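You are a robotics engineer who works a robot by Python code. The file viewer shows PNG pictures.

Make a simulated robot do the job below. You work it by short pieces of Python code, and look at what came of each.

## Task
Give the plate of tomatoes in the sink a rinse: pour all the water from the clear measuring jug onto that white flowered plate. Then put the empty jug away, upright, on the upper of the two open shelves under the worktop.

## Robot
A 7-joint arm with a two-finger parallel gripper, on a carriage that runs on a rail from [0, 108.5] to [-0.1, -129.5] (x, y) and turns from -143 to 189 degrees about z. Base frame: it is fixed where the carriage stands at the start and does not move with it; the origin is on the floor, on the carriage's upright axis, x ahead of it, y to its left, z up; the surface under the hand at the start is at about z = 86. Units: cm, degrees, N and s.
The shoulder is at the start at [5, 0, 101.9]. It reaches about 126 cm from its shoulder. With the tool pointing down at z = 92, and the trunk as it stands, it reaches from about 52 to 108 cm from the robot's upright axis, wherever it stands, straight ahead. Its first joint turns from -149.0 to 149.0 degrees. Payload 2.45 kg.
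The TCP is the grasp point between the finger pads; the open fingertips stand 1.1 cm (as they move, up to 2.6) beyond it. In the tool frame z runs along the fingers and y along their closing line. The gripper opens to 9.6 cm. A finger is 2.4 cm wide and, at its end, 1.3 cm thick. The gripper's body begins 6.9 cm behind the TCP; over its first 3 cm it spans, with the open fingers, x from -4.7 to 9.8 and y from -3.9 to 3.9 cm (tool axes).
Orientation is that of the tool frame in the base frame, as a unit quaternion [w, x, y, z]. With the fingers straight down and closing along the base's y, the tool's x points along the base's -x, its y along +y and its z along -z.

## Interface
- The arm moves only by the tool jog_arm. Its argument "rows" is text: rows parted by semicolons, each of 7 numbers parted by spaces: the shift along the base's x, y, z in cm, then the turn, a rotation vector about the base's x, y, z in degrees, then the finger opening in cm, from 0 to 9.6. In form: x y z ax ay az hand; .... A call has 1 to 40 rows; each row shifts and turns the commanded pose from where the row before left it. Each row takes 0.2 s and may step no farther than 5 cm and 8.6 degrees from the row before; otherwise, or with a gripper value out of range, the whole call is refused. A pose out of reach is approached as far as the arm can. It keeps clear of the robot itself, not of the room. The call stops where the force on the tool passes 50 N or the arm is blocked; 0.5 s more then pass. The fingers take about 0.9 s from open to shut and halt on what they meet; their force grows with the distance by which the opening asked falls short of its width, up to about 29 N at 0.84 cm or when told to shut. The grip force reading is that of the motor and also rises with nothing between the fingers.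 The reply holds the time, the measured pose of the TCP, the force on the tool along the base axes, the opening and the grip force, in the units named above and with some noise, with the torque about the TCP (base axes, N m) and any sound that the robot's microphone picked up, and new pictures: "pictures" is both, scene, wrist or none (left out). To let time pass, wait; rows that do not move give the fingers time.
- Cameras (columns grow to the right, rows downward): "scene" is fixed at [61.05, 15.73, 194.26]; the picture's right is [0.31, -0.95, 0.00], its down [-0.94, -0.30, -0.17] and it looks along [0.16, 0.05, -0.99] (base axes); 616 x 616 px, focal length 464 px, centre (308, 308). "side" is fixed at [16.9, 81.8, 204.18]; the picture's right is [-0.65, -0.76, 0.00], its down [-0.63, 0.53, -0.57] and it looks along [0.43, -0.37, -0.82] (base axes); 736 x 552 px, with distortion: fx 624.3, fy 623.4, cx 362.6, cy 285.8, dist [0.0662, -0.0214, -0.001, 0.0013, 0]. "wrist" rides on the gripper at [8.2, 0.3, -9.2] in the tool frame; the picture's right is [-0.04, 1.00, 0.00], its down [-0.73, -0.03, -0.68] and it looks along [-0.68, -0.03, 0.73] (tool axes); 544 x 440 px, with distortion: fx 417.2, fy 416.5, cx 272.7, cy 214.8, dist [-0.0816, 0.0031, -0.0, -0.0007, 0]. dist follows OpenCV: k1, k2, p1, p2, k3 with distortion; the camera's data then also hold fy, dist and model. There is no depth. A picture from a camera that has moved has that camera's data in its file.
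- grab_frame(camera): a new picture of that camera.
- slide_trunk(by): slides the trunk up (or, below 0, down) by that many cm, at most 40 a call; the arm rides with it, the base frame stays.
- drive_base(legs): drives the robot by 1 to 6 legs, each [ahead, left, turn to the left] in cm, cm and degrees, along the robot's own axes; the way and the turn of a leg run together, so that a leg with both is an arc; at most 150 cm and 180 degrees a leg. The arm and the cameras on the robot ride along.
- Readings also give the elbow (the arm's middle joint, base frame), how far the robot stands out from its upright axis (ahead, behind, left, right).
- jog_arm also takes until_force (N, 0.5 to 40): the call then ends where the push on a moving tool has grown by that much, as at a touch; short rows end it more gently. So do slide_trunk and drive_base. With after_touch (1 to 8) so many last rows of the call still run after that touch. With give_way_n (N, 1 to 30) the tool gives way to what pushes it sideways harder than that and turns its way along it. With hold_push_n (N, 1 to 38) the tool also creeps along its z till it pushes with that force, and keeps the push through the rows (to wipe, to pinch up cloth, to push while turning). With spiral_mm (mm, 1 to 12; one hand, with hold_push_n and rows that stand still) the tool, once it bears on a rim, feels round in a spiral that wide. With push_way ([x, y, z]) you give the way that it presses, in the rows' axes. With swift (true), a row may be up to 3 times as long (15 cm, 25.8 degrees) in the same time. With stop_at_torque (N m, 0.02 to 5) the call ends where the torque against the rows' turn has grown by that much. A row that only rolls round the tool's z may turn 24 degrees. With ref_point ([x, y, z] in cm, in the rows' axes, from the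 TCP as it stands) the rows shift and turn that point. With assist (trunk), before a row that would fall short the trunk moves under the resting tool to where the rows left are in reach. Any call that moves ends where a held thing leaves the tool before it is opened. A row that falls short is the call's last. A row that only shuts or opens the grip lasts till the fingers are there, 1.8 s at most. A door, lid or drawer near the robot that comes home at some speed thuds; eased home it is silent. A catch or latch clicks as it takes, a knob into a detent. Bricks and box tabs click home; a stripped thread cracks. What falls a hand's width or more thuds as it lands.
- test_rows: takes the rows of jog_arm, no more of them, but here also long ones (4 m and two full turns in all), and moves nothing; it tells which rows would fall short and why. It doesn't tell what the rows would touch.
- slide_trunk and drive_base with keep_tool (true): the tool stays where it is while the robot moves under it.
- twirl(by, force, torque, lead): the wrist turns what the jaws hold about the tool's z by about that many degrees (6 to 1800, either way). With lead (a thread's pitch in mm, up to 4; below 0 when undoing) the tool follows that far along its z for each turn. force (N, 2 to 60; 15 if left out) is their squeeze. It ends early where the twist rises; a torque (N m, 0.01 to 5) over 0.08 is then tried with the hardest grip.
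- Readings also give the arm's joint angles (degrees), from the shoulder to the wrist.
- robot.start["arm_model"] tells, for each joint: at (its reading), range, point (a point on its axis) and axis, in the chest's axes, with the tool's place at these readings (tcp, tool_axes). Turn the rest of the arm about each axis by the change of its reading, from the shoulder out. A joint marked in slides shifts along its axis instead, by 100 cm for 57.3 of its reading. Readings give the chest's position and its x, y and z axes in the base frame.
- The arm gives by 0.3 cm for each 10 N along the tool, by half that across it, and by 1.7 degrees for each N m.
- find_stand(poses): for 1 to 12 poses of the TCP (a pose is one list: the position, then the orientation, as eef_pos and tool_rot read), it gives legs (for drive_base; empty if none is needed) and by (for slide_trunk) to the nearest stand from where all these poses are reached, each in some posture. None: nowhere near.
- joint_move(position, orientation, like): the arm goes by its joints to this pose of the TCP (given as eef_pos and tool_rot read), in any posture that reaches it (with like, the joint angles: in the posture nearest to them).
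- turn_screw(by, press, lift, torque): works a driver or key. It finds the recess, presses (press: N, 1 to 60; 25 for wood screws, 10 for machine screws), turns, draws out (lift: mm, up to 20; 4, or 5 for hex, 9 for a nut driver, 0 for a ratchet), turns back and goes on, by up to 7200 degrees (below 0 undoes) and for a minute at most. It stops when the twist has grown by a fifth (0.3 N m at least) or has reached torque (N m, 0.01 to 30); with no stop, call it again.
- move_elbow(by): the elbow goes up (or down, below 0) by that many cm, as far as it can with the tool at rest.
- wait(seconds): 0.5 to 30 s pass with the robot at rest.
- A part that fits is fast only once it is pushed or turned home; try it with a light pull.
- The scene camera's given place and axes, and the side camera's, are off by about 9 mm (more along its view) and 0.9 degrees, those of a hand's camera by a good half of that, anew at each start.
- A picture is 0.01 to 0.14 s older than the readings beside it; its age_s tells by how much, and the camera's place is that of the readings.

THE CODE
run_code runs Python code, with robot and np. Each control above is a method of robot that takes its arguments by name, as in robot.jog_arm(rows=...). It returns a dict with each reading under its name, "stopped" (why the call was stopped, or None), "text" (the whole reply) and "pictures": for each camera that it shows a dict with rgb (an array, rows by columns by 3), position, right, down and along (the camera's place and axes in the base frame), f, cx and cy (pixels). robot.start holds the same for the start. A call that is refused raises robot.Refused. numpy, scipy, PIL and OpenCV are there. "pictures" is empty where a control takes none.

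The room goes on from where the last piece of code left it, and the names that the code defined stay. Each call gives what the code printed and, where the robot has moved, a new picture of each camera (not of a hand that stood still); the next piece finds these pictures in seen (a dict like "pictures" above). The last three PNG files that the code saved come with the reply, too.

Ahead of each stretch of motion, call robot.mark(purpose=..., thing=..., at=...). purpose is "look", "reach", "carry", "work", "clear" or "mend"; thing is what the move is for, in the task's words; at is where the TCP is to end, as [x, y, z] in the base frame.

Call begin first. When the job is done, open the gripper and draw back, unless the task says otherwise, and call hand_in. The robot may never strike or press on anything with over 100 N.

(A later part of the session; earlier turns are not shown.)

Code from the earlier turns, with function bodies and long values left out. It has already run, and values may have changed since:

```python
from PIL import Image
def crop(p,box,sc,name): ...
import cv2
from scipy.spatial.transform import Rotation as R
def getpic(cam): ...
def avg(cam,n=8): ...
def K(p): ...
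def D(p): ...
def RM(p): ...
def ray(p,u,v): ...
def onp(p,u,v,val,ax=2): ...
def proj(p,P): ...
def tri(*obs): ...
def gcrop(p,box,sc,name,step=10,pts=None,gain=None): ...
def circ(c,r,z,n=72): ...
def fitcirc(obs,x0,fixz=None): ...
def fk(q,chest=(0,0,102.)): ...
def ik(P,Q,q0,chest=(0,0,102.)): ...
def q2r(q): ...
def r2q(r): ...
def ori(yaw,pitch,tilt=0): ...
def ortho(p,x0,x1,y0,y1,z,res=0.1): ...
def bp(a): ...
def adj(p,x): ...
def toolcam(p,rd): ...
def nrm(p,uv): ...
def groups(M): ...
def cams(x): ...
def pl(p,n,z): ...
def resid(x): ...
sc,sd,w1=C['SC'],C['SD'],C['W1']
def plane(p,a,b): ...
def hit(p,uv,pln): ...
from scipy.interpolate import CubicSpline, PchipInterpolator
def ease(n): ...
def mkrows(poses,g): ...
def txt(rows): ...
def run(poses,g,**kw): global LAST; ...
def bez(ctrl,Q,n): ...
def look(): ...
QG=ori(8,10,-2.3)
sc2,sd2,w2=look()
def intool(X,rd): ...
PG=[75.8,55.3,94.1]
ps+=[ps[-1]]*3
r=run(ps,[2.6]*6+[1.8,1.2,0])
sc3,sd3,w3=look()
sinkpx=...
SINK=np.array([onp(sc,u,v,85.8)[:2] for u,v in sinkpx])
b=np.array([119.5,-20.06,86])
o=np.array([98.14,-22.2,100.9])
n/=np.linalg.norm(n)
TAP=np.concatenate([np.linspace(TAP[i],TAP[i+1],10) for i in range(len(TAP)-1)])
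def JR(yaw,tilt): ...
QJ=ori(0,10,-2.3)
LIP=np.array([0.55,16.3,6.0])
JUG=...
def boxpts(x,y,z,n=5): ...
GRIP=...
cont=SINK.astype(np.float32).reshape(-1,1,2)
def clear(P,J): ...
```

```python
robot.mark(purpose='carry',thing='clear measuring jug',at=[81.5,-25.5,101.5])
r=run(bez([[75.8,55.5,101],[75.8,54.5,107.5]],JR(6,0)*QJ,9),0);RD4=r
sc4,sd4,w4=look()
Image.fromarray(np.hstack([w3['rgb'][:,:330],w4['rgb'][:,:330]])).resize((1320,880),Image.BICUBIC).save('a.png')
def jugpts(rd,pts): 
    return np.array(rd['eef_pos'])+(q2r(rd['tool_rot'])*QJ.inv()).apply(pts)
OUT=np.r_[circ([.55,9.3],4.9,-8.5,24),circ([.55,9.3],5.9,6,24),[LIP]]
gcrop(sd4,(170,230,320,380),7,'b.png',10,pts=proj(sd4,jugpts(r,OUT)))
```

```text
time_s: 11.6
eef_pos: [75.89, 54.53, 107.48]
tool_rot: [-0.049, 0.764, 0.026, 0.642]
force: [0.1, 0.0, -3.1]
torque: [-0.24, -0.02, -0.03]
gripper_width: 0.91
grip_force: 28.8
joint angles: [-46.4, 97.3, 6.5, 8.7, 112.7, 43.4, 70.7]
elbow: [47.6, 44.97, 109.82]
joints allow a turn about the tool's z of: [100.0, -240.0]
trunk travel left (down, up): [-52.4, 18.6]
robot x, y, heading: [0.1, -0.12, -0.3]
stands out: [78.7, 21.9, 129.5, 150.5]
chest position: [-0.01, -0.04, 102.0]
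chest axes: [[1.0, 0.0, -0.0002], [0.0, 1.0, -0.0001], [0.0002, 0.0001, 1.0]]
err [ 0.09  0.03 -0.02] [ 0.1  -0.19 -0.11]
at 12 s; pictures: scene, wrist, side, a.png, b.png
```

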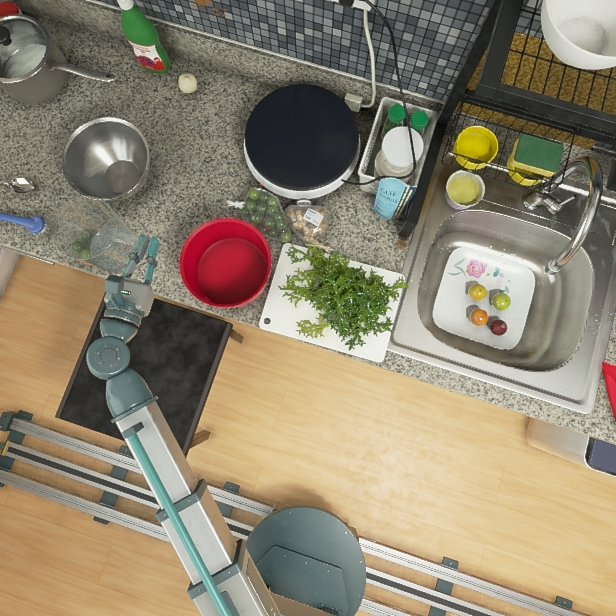

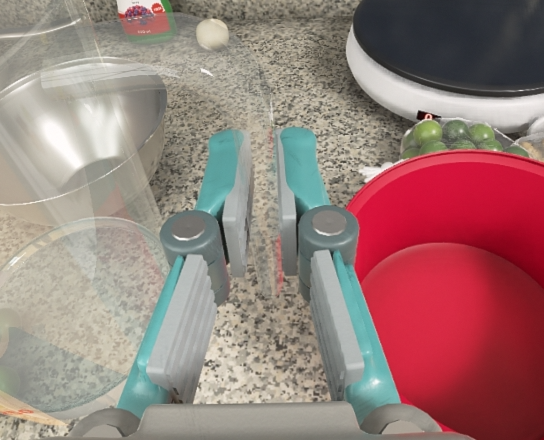

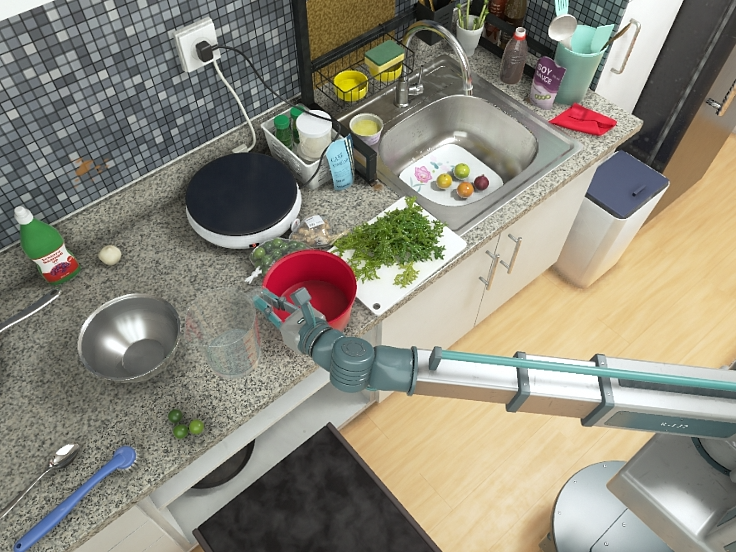

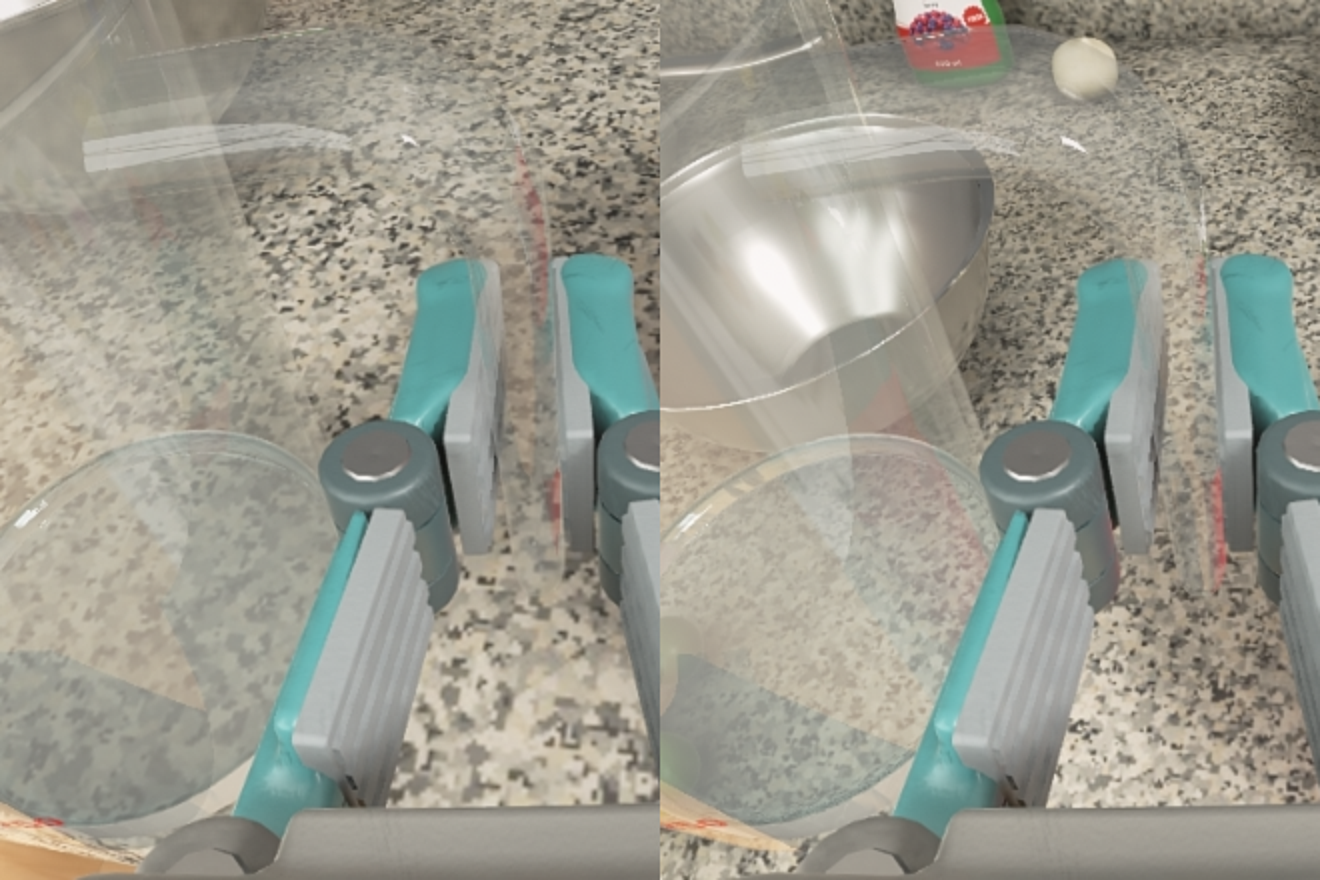

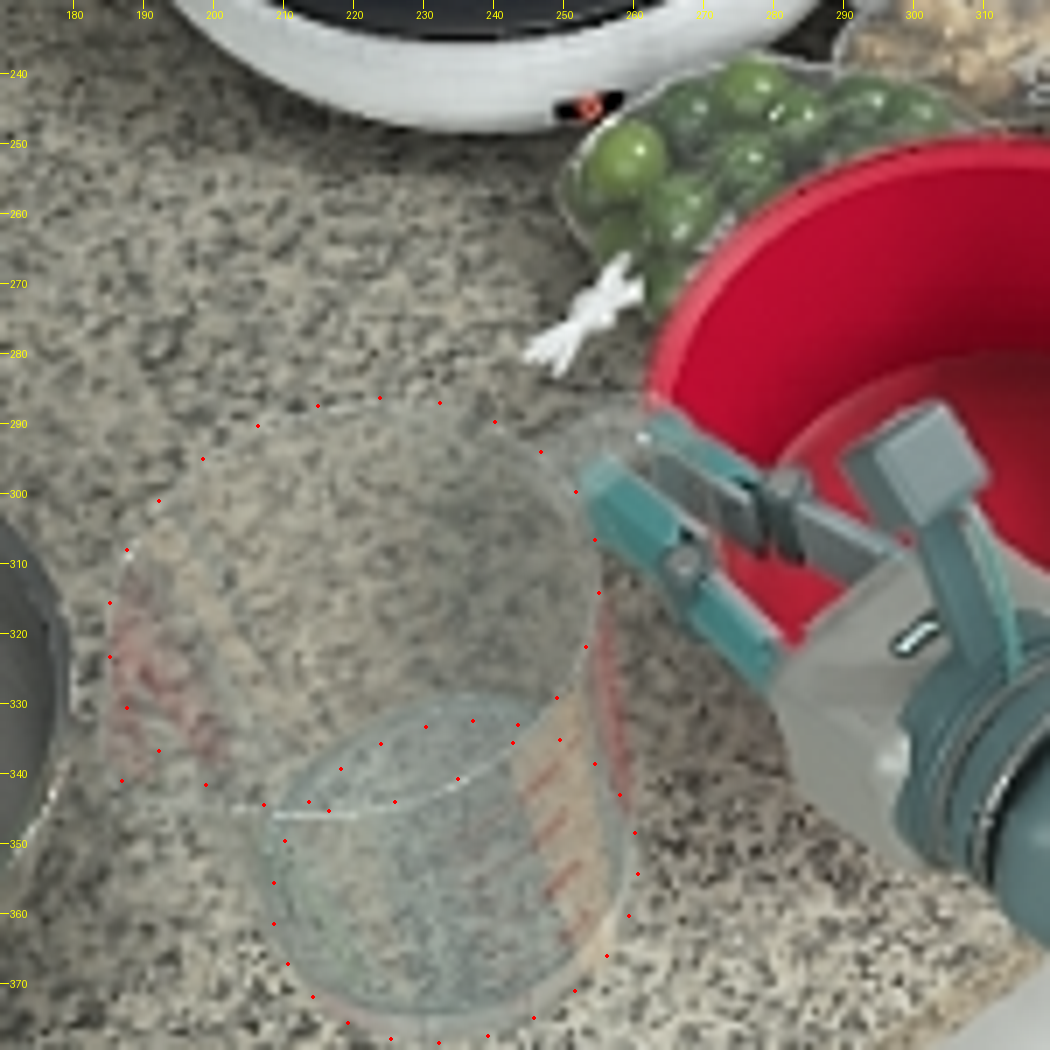

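```python
PA=np.array([81.,-24.5,102.]);JA=JR(-32,0)
carry=bez([[78,25,108.5],[78.5,-14,109],PA],JA*QJ,28)
lipA=PA+JA.apply(LIP);print(lipA)
keys=np.array([[0,-32,*lipA],[20,-30,91.3,-13.0,101.2],[40,-27,92.5,-15.7,93.2],[62,-23.5,93.6,-18.3,85.2],[75,-22,93.8,-18.9,83.3],[90,-22,93.8,-19.1,82.5],[112,-22,93.7,-19.2,82.5]])
PI=PchipInterpolator(keys[:,0],keys[:,1:])
def pourpose(t):
    k=PI(t);J=JR(k[0],t);return k[1:]-J.apply(LIP),J*QJ
q=LAST['joint angles']
for p,Q in carry[::3]:
    q=ik(p,Q,q);print(p,q,clear(p,Q*QJ.inv()))
print(np.linalg.norm(mkrows(carry,0)[:,:3],axis=1).max())
for t in list(range(0,113,8)):
    p,Q=pourpose(t);q=ik(p,Q,q);print(t,p,q,clear(p,Q*QJ.inv()))
print(robot.test_rows(rows=txt(mkrows(carry[1::2]+[pourpose(t) for t in range(8,113,8)],0)))['text'])
```

```text
[ 90.1  -10.97 108.  ]
[ 75.82  54.17 107.51] [-46.26  97.36   7.56   7.56 113.01  43.44  70.29] (np.float64(75.8), 7)
[ 76.15  49.52 107.66] [-43.85  97.75   6.82   6.82 113.63  43.19  69.51] (np.float64(71.4), 7)
[ 76.72  40.12 107.91] [-38.41  98.54   5.45   5.45 115.36  42.07  67.47] (np.float64(62.1), 7)
[ 77.38  27.22 108.07] [-29.53  99.5    3.89   3.89 118.9   39.22  63.58] (np.float64(49.7), 7)
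[ 78.06  12.68 107.92] [-17.67 100.03   2.73   2.73 124.65  34.5   57.66] (np.float64(36.2), 7)
[ 78.75  -1.17 107.21] [ -5.29  99.5    2.38   2.38 131.2   29.26  51.22] (np.float64(24.7), 7)
[ 79.48 -12.31 105.88] [  4.38  97.92   2.71   2.71 134.75  25.31  47.91] (np.float64(16.9), 7)
[ 80.19 -19.65 104.18] [ 10.02  95.94   3.26   3.26 133.01  23.31  49.93] (np.float64(10.4), 7)
[ 80.77 -23.41 102.65] [ 12.4   94.29   3.7    3.7  128.66  22.9   54.58] (np.float64(7.2), 7)
[ 81.  -24.5 102. ] [ 12.97  93.62   3.86   3.86 126.43  23.01  56.94] (np.float64(6.3), 7)
4.892223203744683
0 [ 81.  -24.5 102. ] [ 12.97  93.62   3.86   3.86 126.43  23.01  56.94] (np.float64(6.3), 7)
8 [ 81.29 -25.92 101.75] [ 13.99  93.32   4.06   4.06 126.22  22.56  49.06] (np.float64(5.5), np.float64(6.2))
16 [ 81.8  -27.2  101.38] [ 14.85  92.85   4.3    4.3  125.22  21.89  41.97] (np.float64(4.5), np.float64(4.8))
24 [ 82.54 -28.31 100.82] [ 15.55  92.14   4.58   4.58 123.27  20.97  35.84] (np.float64(3.3), np.float64(3.5))
32 [ 83.5  -29.32  99.96] [ 16.17  91.11   4.9    4.9  120.21  19.64  30.84] (np.float64(2.5), np.float64(2.3))
40 [ 84.59 -30.01  99.08] [ 16.52  90.05   5.24   5.24 115.99  18.39  27.03] (np.float64(3.1), np.float64(1.6))
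48 [ 85.81 -30.38  98.03] [ 16.6   88.82   5.59   5.59 110.08  17.24  24.94] (np.float64(4.4), np.float64(1.4))
56 [ 87.08 -30.38  97.  ] [ 16.4   87.62   5.93   5.93 102.9   16.39  24.15] (np.float64(5.4), np.float64(1.7))
64 [ 88.2  -29.73  96.83] [15.73 87.12  6.17  6.17 96.98 16.38 22.04] (np.float64(5.6), np.float64(2.0))
72 [ 89.23 -28.56  97.24] [14.69 87.09  6.34  6.34 92.31 16.81 18.64] (np.float64(5.4), np.float64(2.4))
80 [ 90.02 -26.89  97.93] [13.09 87.26  6.44  6.44 88.52 18.68 14.39] (np.float64(4.5), np.float64(3.0))
88 [ 90.83 -24.97  98.6 ] [11.31 87.4   6.55  6.55 85.25 20.73  9.59] (np.float64(3.6), np.float64(3.7))
96 [ 91.68 -22.89  99.34] [ 9.49 87.6   6.68  6.68 82.57 22.69  4.13] (np.float64(2.5), np.float64(4.8))
104 [ 92.54 -20.72  99.77] [ 7.67 87.54  6.83  6.83 79.69 24.53 -1.13] (np.float64(1.8), np.float64(6.1))
112 [ 93.39 -18.49  99.86] [ 5.89 87.22  6.99  6.99 76.66 26.25 -6.22] (np.float64(2.3), 7)
every row is in reach
at 12 s; pictures: scene, wrist, side
```

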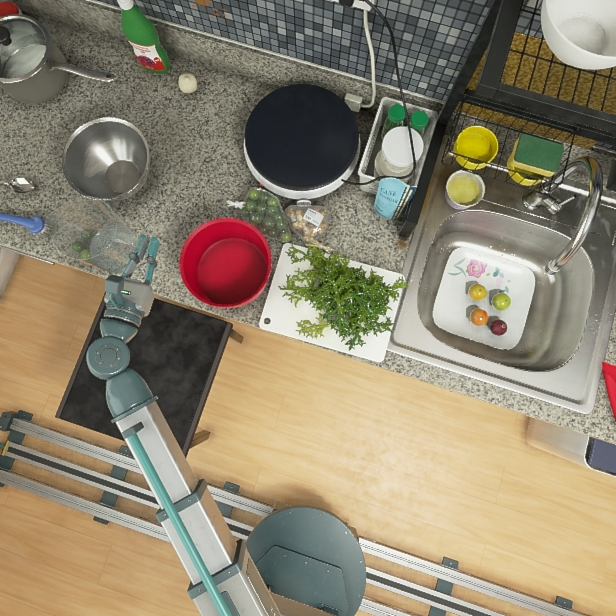

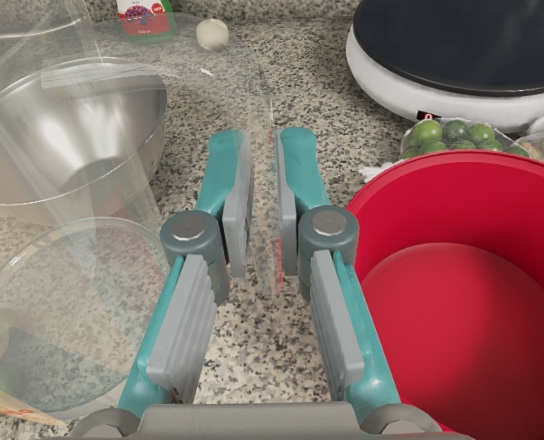

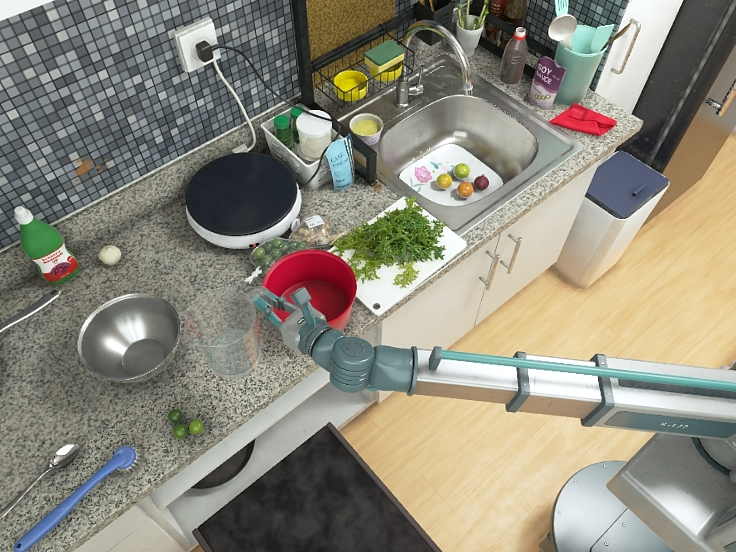

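```python
robot.mark(purpose='carry',thing='clear measuring jug',at=PA.tolist())
r=run(carry,0);RD5=r
sc5,sd5,w5=look()
gcrop(w5,(0,0,544,440),2,'a.png',20,pts=np.r_[proj(w5,np.c_[SINK,np.full(len(SINK),85.8)]),proj(w5,TAP[:12:3])])
gcrop(sd5,(380,10,600,230),4.5,'b.png',20,pts=proj(sd5,jugpts(r,OUT)))
gcrop(sc5,(400,190,616,400),4.5,'c.png',20,pts=proj(sc5,jugpts(r,OUT)))
```

```text
time_s: 17.6
eef_pos: [81.05, -24.41, 102.15]
tool_rot: [0.164, 0.733, -0.222, 0.622]
force: [-0.5, 0.2, -2.0]
torque: [-0.14, 0.12, -0.05]
gripper_width: 0.91
grip_force: 29.0
joint angles: [12.9, 93.7, 3.0, 4.7, 126.4, 23.2, 56.7]
elbow: [53.11, -11.13, 105.15]
joints allow a turn about the tool's z of: [110.0, -230.0]
trunk travel left (down, up): [-52.4, 18.6]
robot x, y, heading: [0.1, -0.12, -0.3]
stands out: [84.2, 21.8, 129.5, 150.5]
chest position: [-0.0, -0.05, 102.0]
chest axes: [[1.0, 0.0, -0.0002], [0.0, 1.0, 0.0], [0.0002, 0.0, 1.0]]
err [0.05 0.09 0.15] [-0.24  0.09  0.02]
at 18 s; pictures: scene, wrist, side, a.png, b.png, c.png
```

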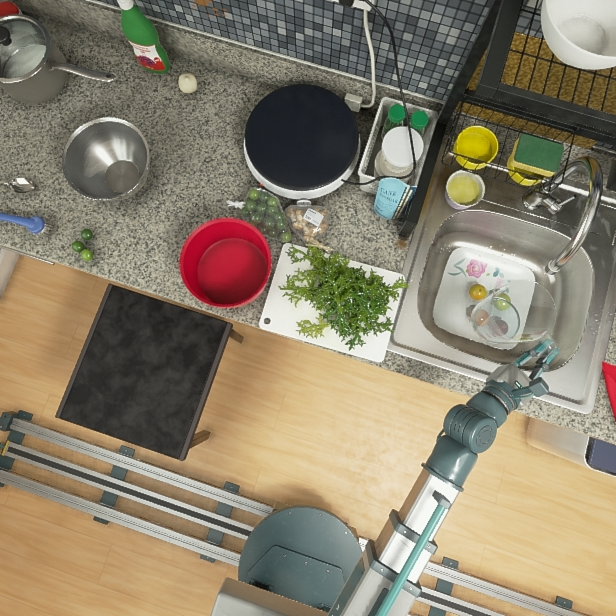

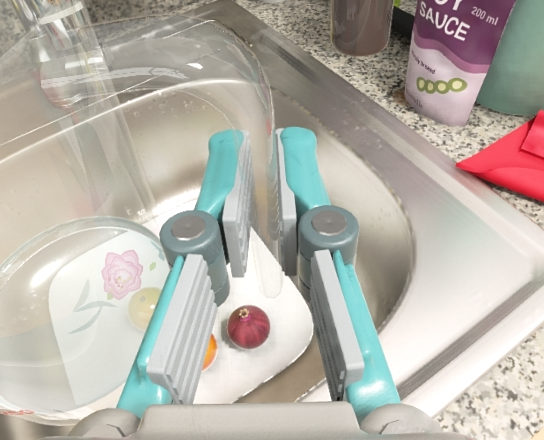

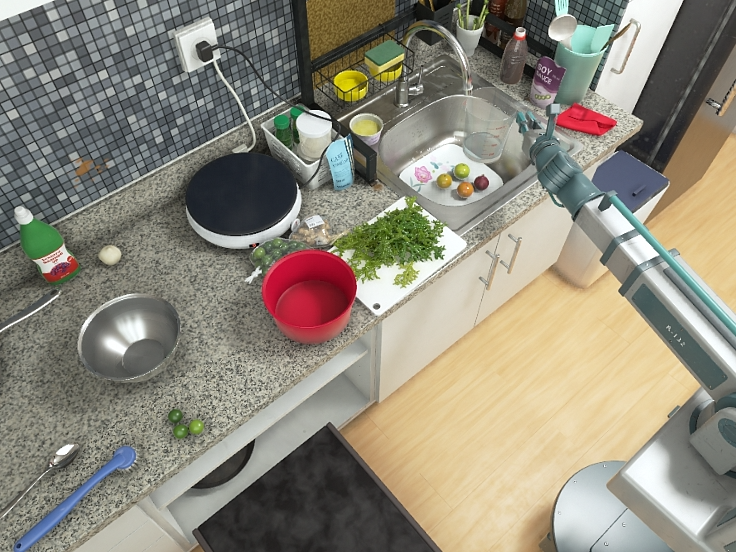

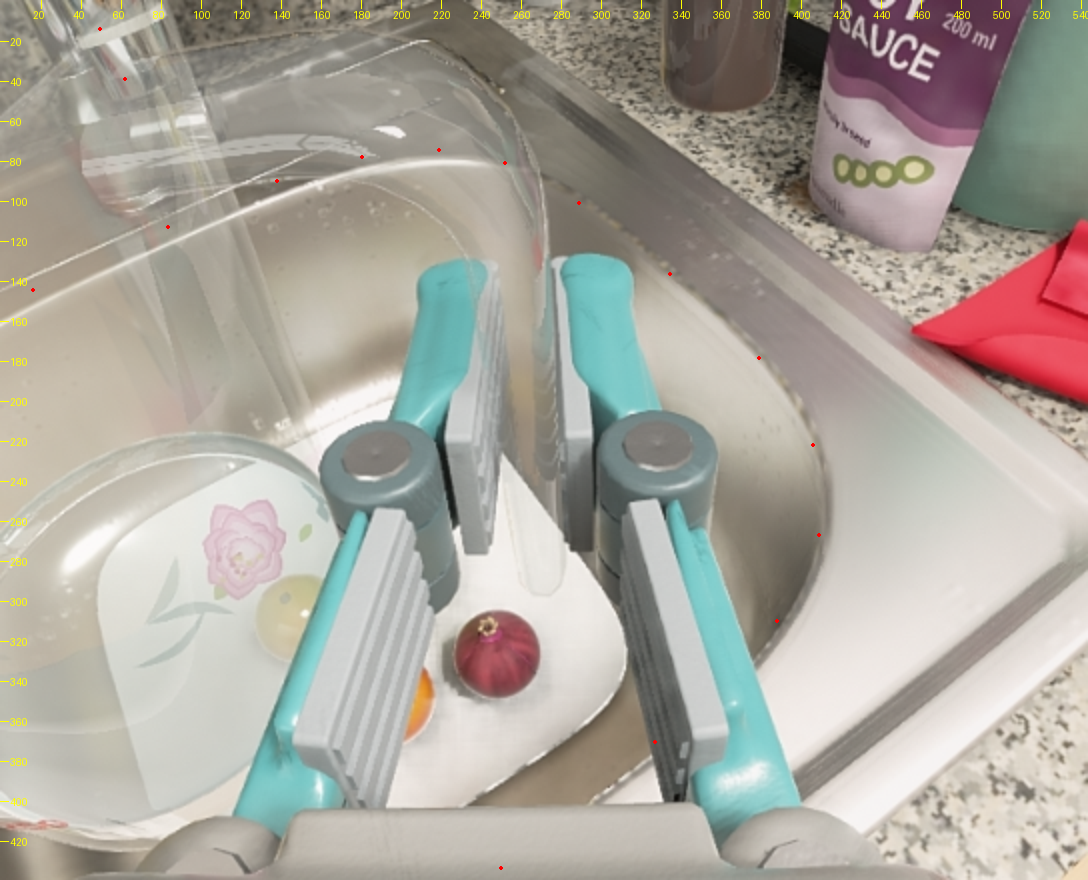

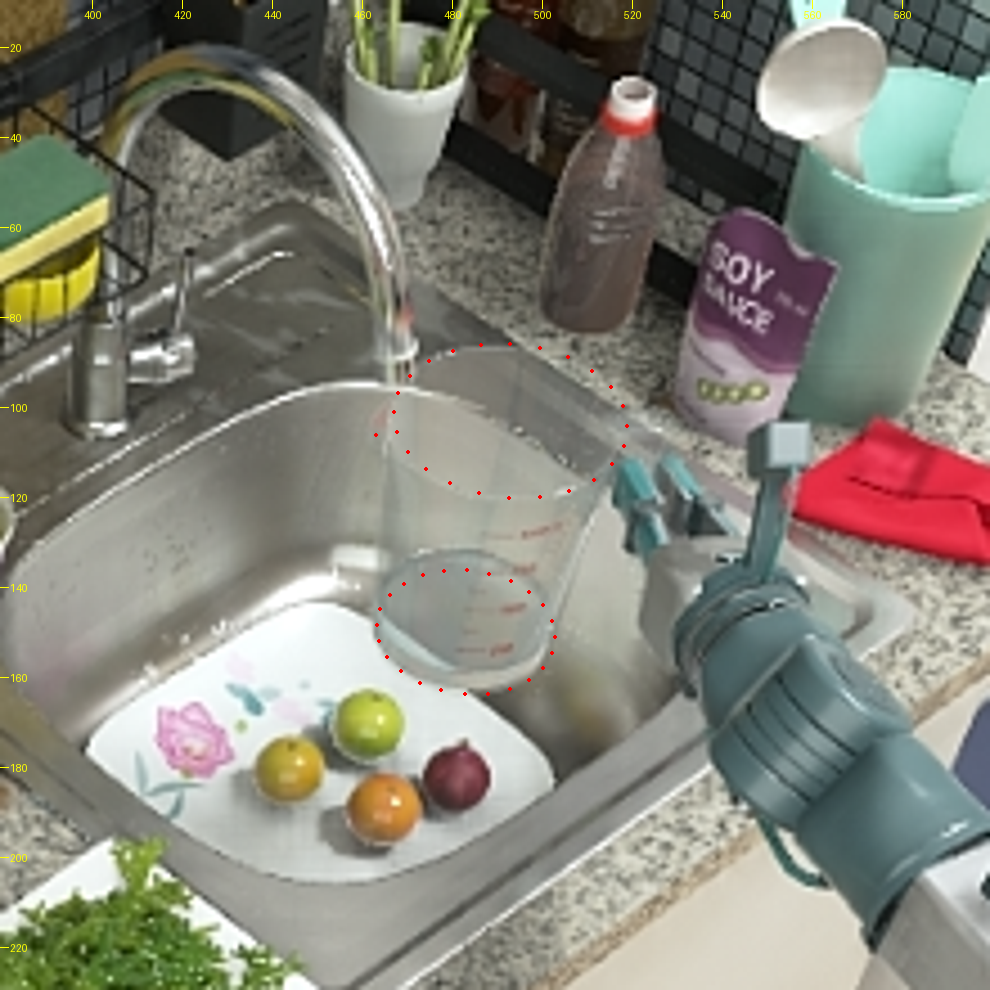

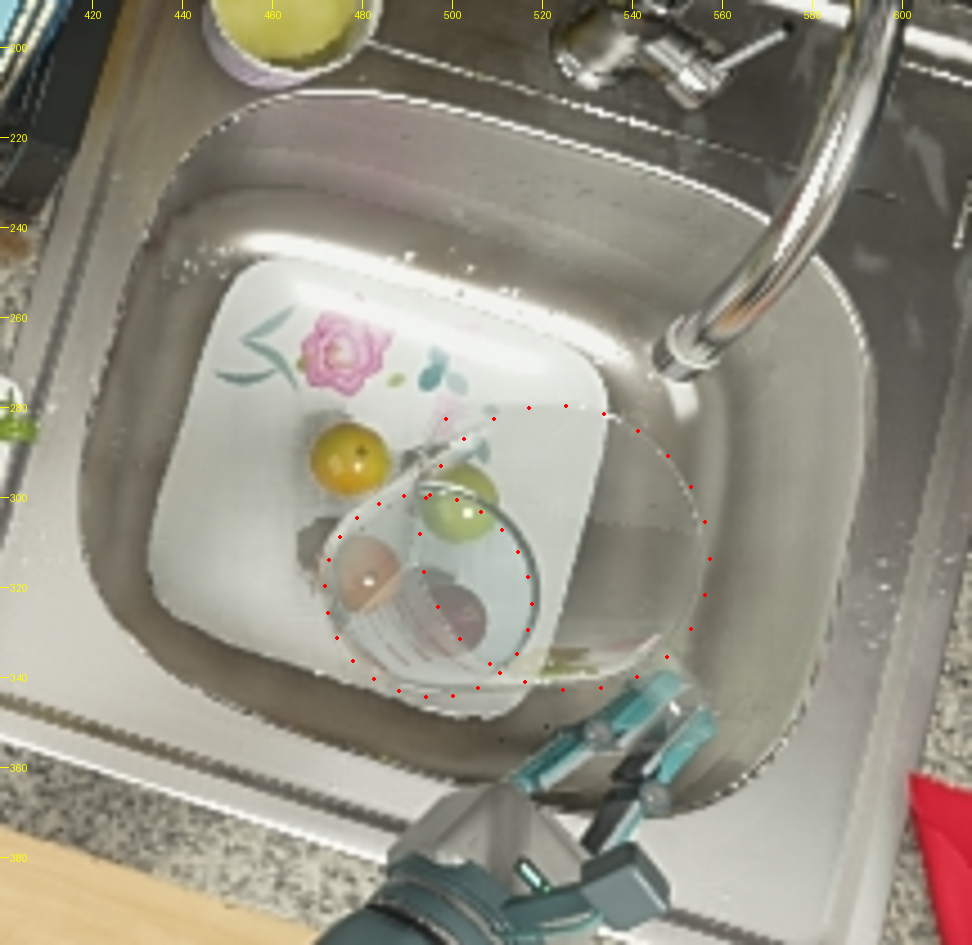

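```python
keys=np.array([[0,-32,*lipA],[20,-30,91.1,-12.9,101.2],[40,-27,92.4,-15.6,93.2],[62,-23.5,93.6,-18.6,85.0],[75,-22,93.8,-19.6,82.8],[90,-22,93.7,-20.0,81.7],[112,-22,93.5,-20.0,81.5]])
PI=PchipInterpolator(keys[:,0],keys[:,1:])
print([(t,*map(float,clear(pourpose(t)[0],pourpose(t)[1]*QJ.inv()))) for t in range(0,113,7)])
robot.mark(purpose='work',thing='pour the water from the clear measuring jug onto the white flowered plate',at=pourpose(110)[0].tolist())
r=run([pourpose(60*s) for s in ease(15)],0);RD6=r
sc6,sd6,w6=look()
gcrop(w6,(0,0,544,440),2,'a.png',20)
gcrop(sd6,(380,50,600,230),4.5,'b.png',20,pts=proj(sd6,jugpts(r,OUT)))
gcrop(sc6,(400,190,616,400),4.5,'c.png',20,pts=proj(sc6,jugpts(r,OUT)))
```

```text
[(0, 6.3, 7.0), (7, 5.7, 6.4), (14, 5.0, 5.1), (21, 4.0, 3.9), (28, 2.9, 2.8), (35, 2.7, 1.9), (42, 3.5, 1.5), (49, 4.6, 1.4), (56, 5.6, 1.7), (63, 6.0, 1.8), (70, 5.9, 2.0), (77, 5.4, 2.4), (84, 4.5, 2.8), (91, 3.7, 3.4), (98, 2.5, 4.4), (105, 1.7, 5.5), (112, 2.1, 5.8)]
time_s: 21.1
eef_pos: [87.7, -30.42, 96.6]
tool_rot: [0.477, 0.72, 0.166, 0.476]
force: [-0.9, 0.5, -3.7]
torque: [-0.08, 0.03, 0.05]
gripper_width: 0.91
grip_force: 28.4
joint angles: [16.3, 87.1, 5.3, 6.9, 98.9, 16.0, 24.1]
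elbow: [60.12, -15.99, 99.09]
joints allow a turn about the tool's z of: [150.0, -190.0]
trunk travel left (down, up): [-52.4, 18.6]
robot x, y, heading: [0.1, -0.12, -0.3]
stands out: [90.9, 21.8, 129.5, 150.5]
chest position: [-0.01, -0.05, 102.0]
chest axes: [[1.0, 0.0, -0.0002], [0.0, 1.0, 0.0], [0.0002, 0.0, 1.0]]
err [ 0.04 -0.03 -0.02] [ 0.01 -0.07  0.17]
at 21 s; pictures: scene, wrist, side, a.png, b.png, c.png
```

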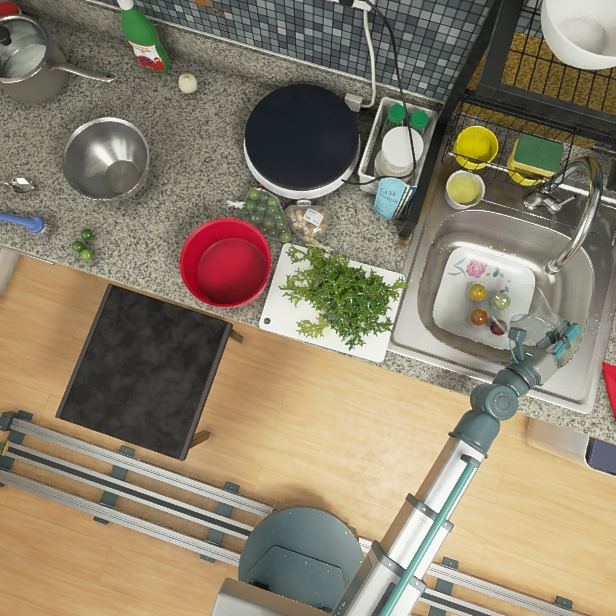

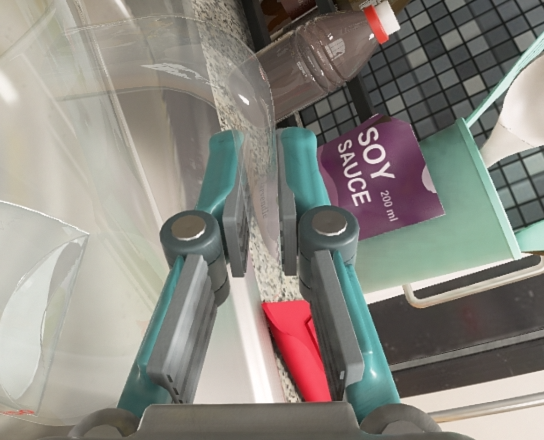

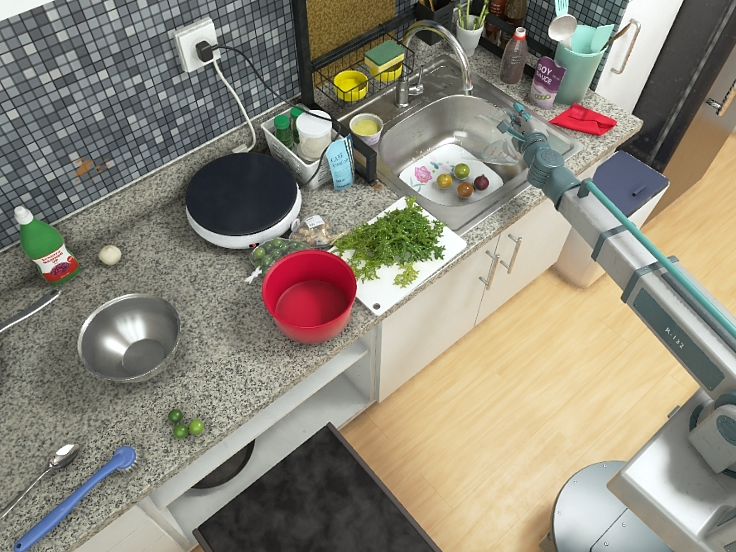

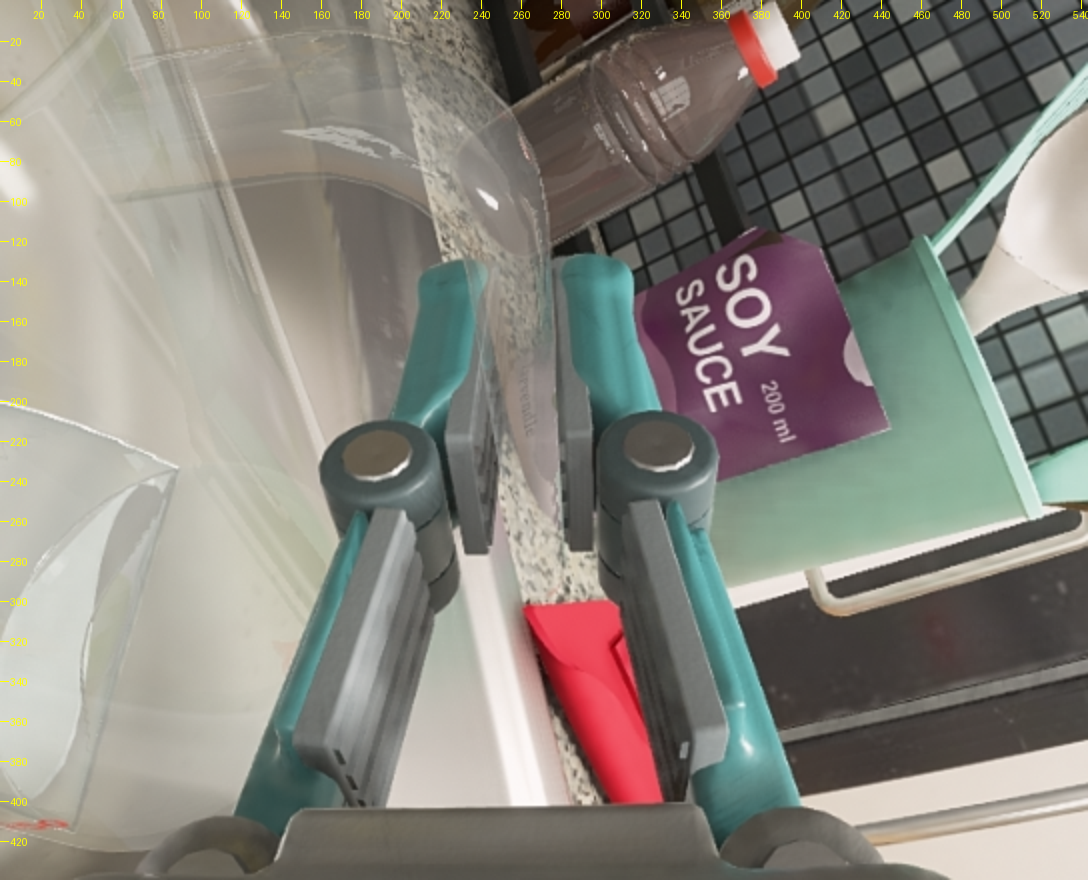

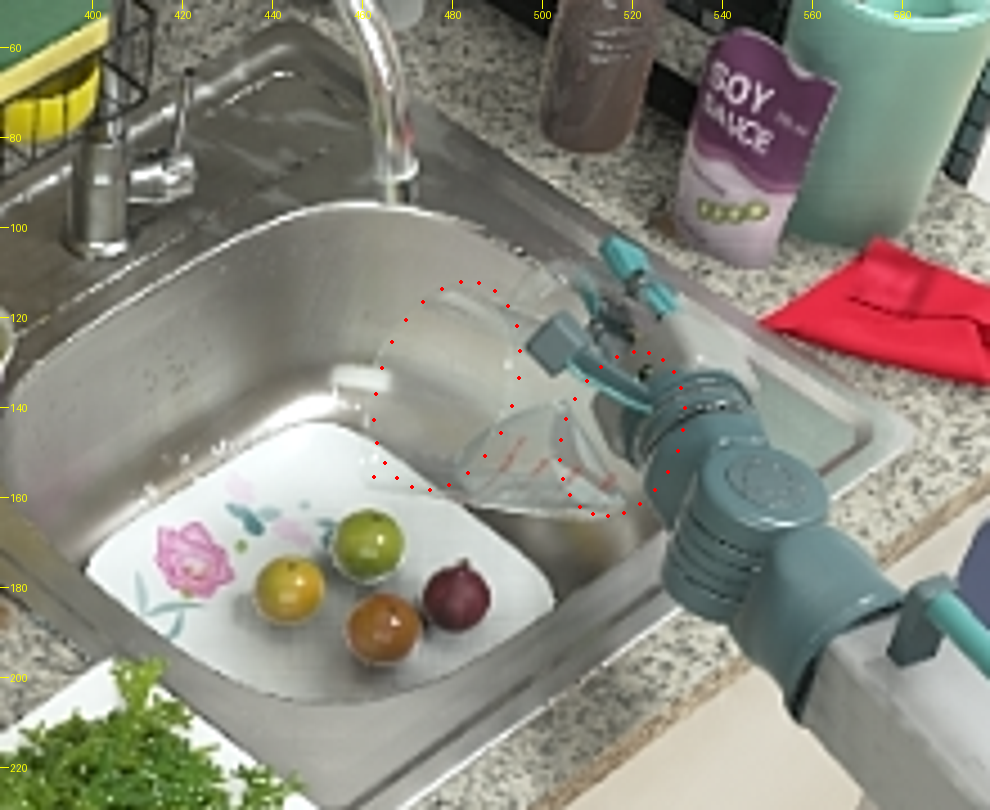

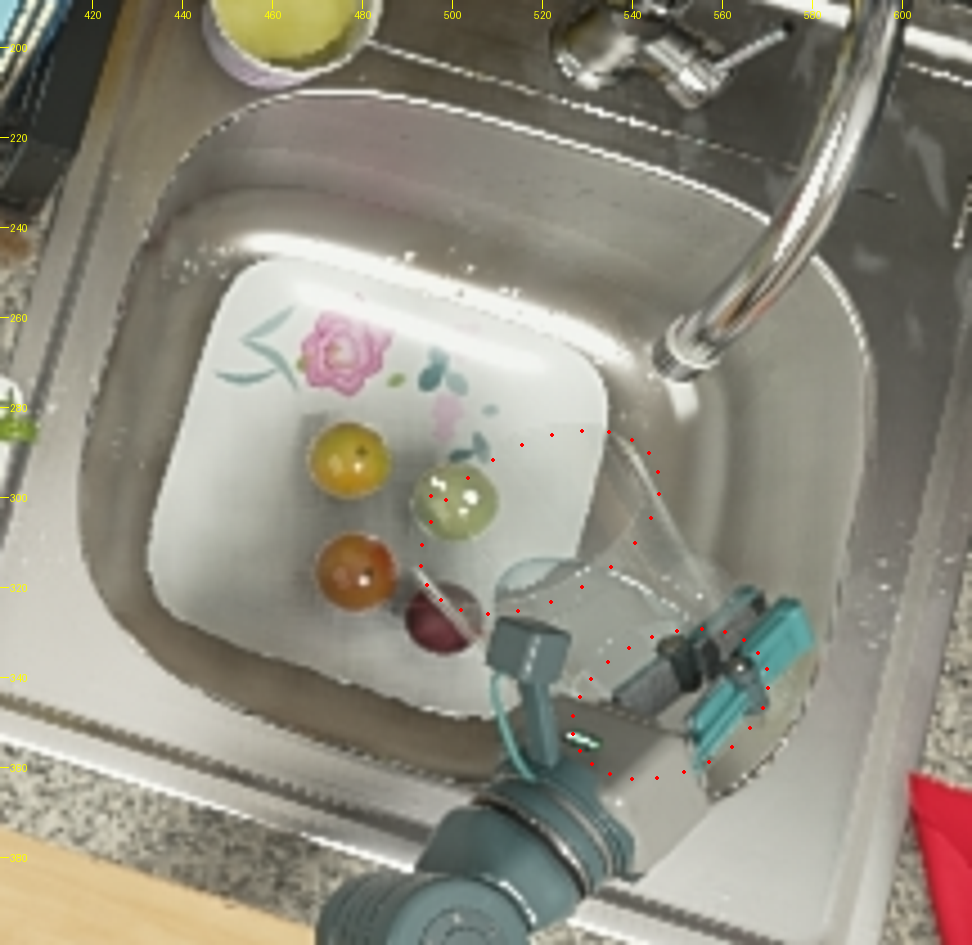

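```python
tt=PchipInterpolator([0,5,25,31,33,40],[60,70,90,106,108,108])(np.arange(1,41))
robot.mark(purpose='work',thing='pour the water from the clear measuring jug onto the white flowered plate',at=pourpose(108)[0].tolist())
r=run([pourpose(t) for t in tt],0);RD7=r
sc7,sd7,w7=look()
gcrop(w7,(0,0,544,440),2,'a.png',20)
gcrop(sd7,(380,60,560,220),6,'b.png',20)
gcrop(sc7,(410,220,600,380),5.5,'c.png',20)
```

```text
time_s: 29.1
eef_pos: [92.84, -20.4, 98.79]
tool_rot: [0.673, 0.553, 0.414, 0.265]
force: [0.1, -0.4, -1.9]
mean force: [-0.21, 0.09, -1.54]
torque: [0.06, 0.0, -0.01]
gripper_width: 0.91
grip_force: 29.2
joint angles: [7.5, 86.6, 6.1, 7.7, 76.4, 24.9, -1.6]
elbow: [64.42, -7.93, 98.18]
joints allow a turn about the tool's z of: [170.0, -170.0]
trunk travel left (down, up): [-52.4, 18.6]
robot x, y, heading: [0.1, -0.12, -0.3]
stands out: [95.8, 21.9, 129.5, 150.5]
chest position: [-0.01, -0.05, 102.0]
chest axes: [[1.0, 0.0, -0.0001], [0.0, 1.0, 0.0], [0.0001, 0.0, 1.0]]
err [ 0.06  0.01 -0.07] [ 0.16 -0.02 -0.05]
at 30 s; pictures: scene, wrist, side, a.png, b.png, c.png
```

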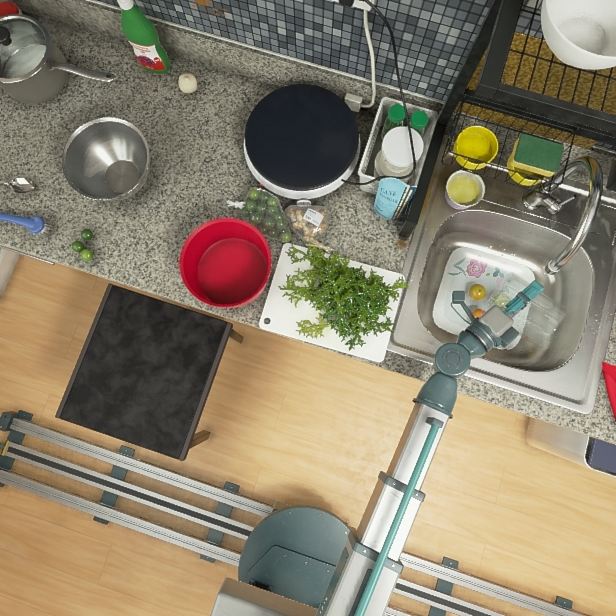

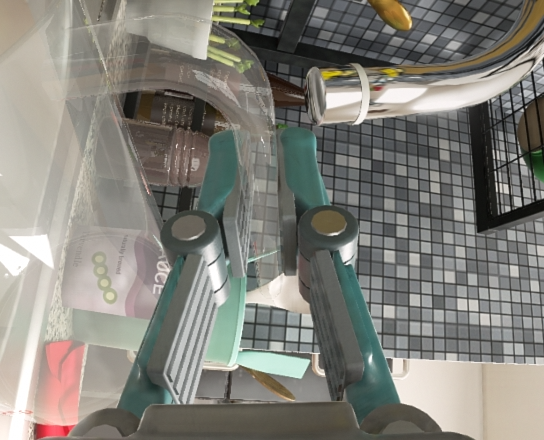

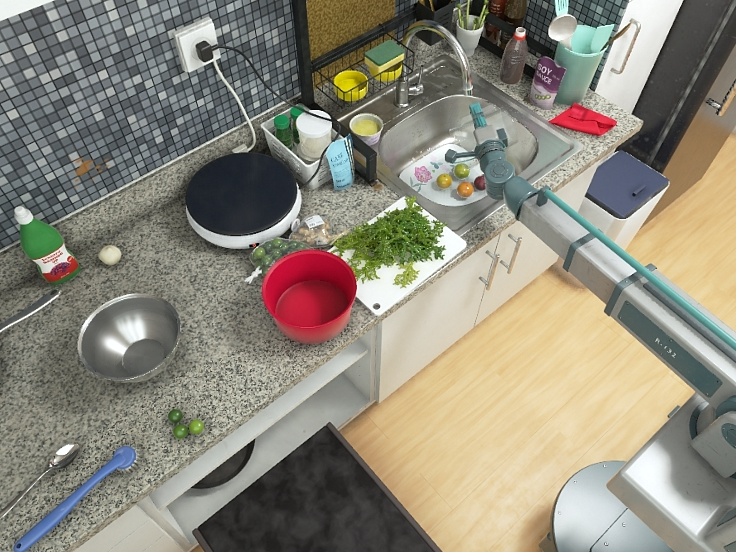

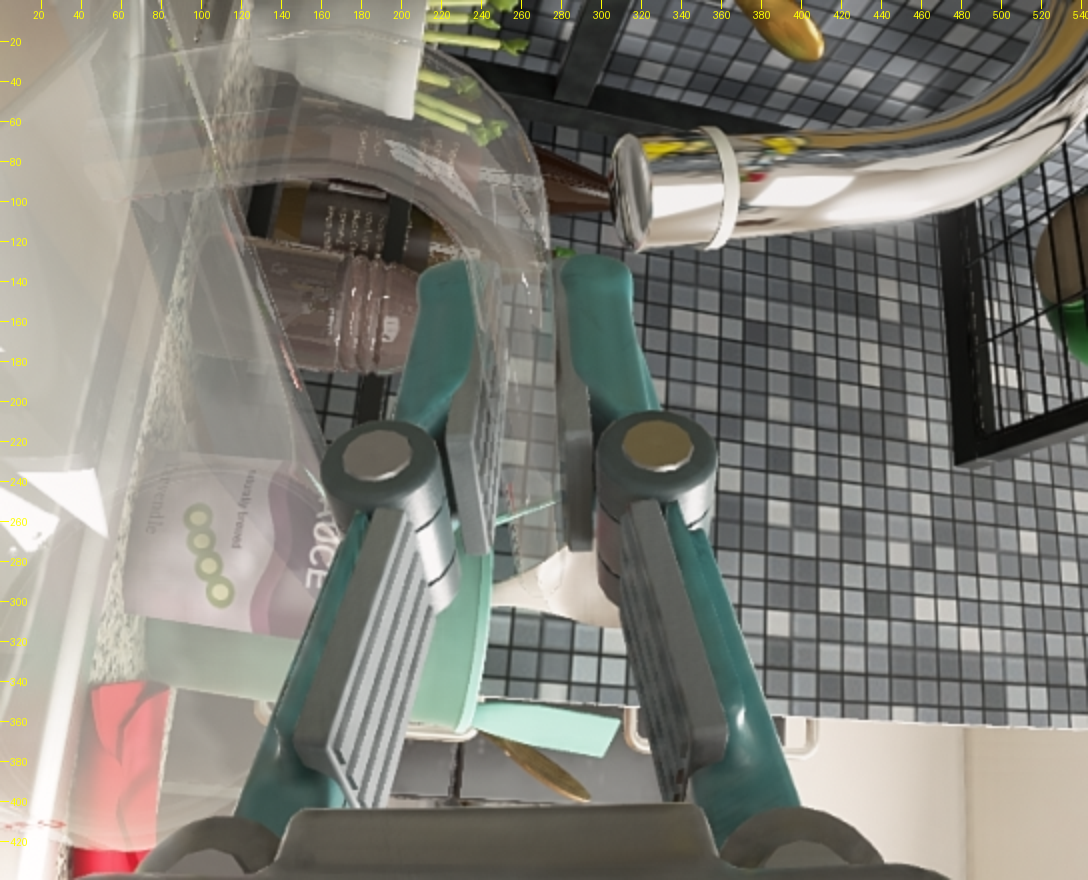

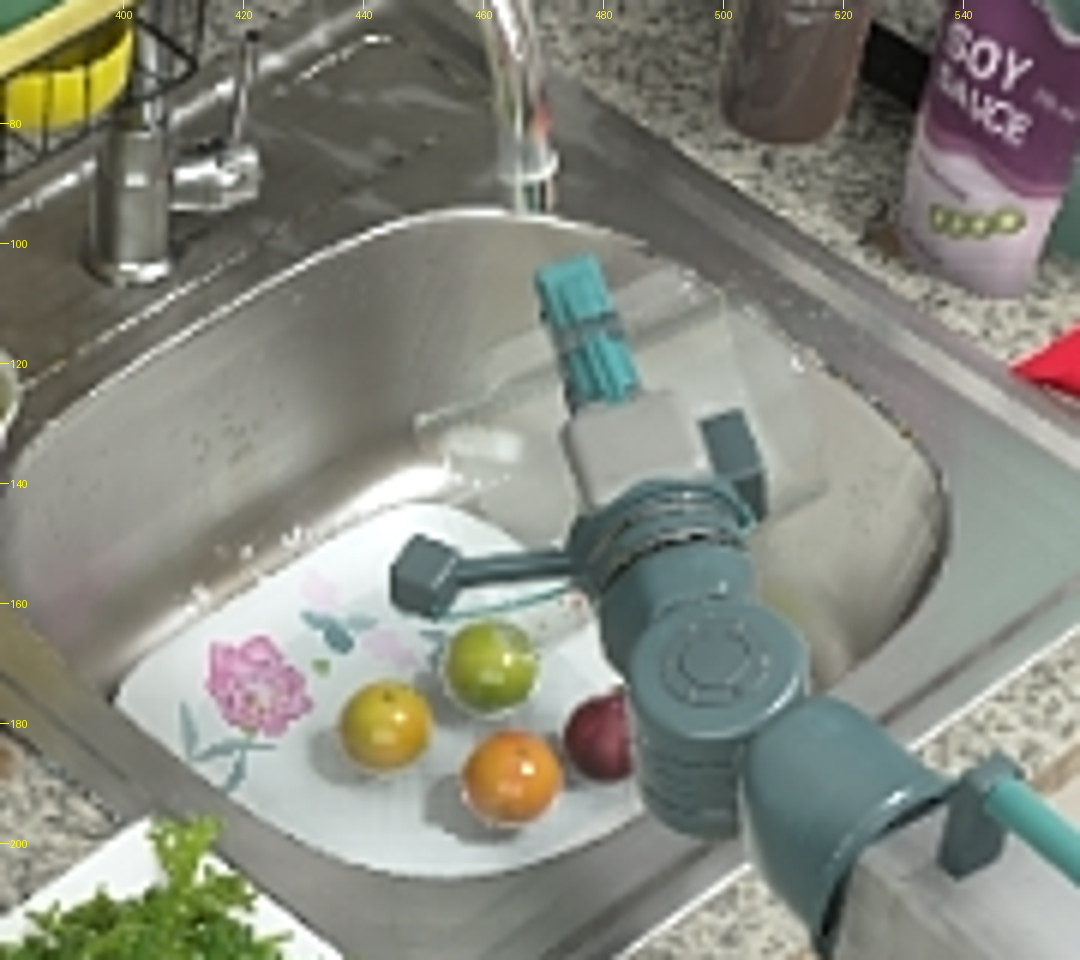

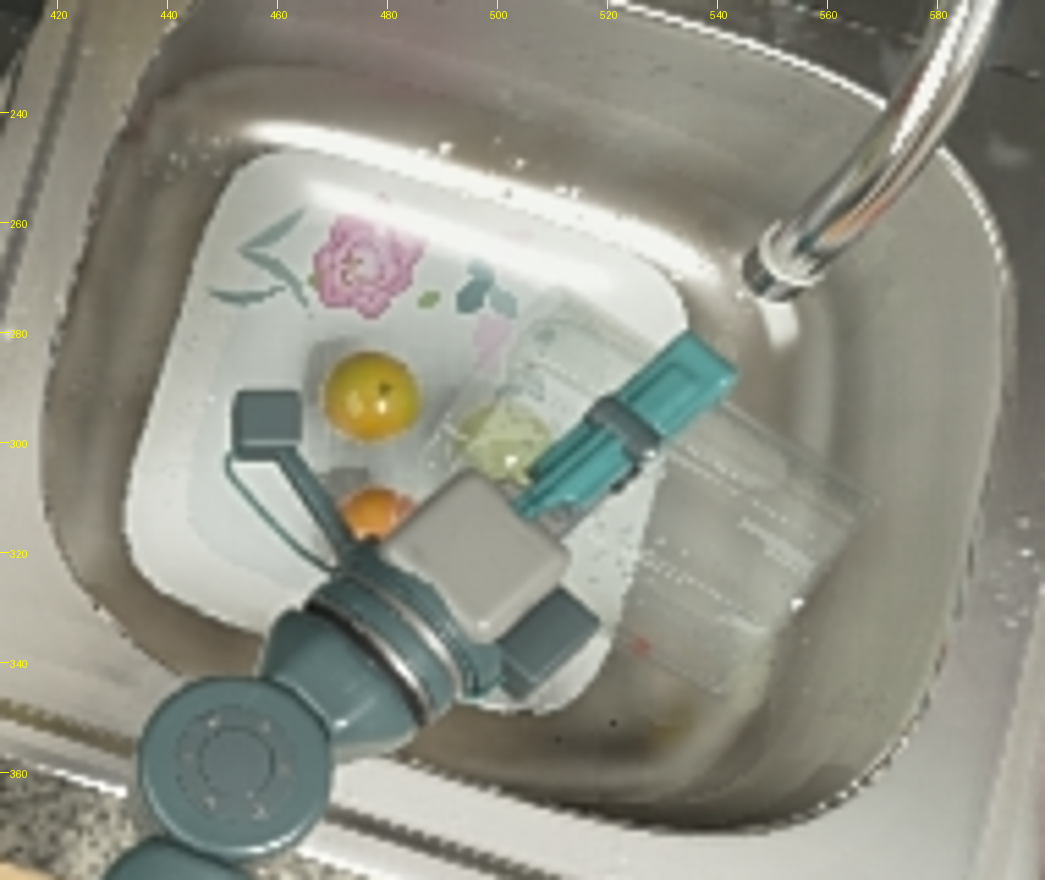

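```python
def prof(p,u,v0,v1): return [(v,*p['rgb'][v,u-2:u+3].mean(0).round().astype(int).tolist()) for v in range(v0,v1)]
print(prof(w1,120,326,339));print(prof(w1,220,335,349));print(prof(w1,400,350,363))
gcrop(w2,(0,300,544,440),2.4,'a.png',20)
gcrop(w1,(160,310,440,380),4.5,'b.png',10)
gcrop(sd7,(130,310,400,552),4,'c.png',20)
```

```text
[(326, 233, 229, 221), (327, 234, 230, 222), (328, 235, 230, 223), (329, 236, 231, 224), (330, 237, 232, 225), (331, 238, 233, 226), (332, 239, 234, 226), (333, 245, 239, 230), (334, 240, 231, 221), (335, 241, 231, 219), (336, 241, 231, 218), (337, 214, 204, 190), (338, 205, 196, 181)]
[(335, 234, 229, 222), (336, 234, 229, 222), (337, 235, 230, 223), (338, 236, 231, 224), (339, 236, 231, 225), (340, 237, 232, 226), (341, 237, 232, 226), (342, 241, 235, 227), (343, 236, 228, 219), (344, 235, 227, 216), (345, 240, 230, 219), (346, 192, 184, 172), (347, 93, 85, 75), (348, 84, 77, 68)]
[(350, 230, 226, 219), (351, 231, 226, 219), (352, 232, 227, 220), (353, 233, 227, 221), (354, 234, 228, 221), (355, 240, 233, 224), (356, 239, 230, 219), (357, 238, 227, 215), (358, 239, 228, 215), (359, 226, 216, 203), (360, 173, 165, 153), (361, 161, 155, 143), (362, 162, 157, 146)]
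at 30 s; pictures: a.png, b.png, c.png
```

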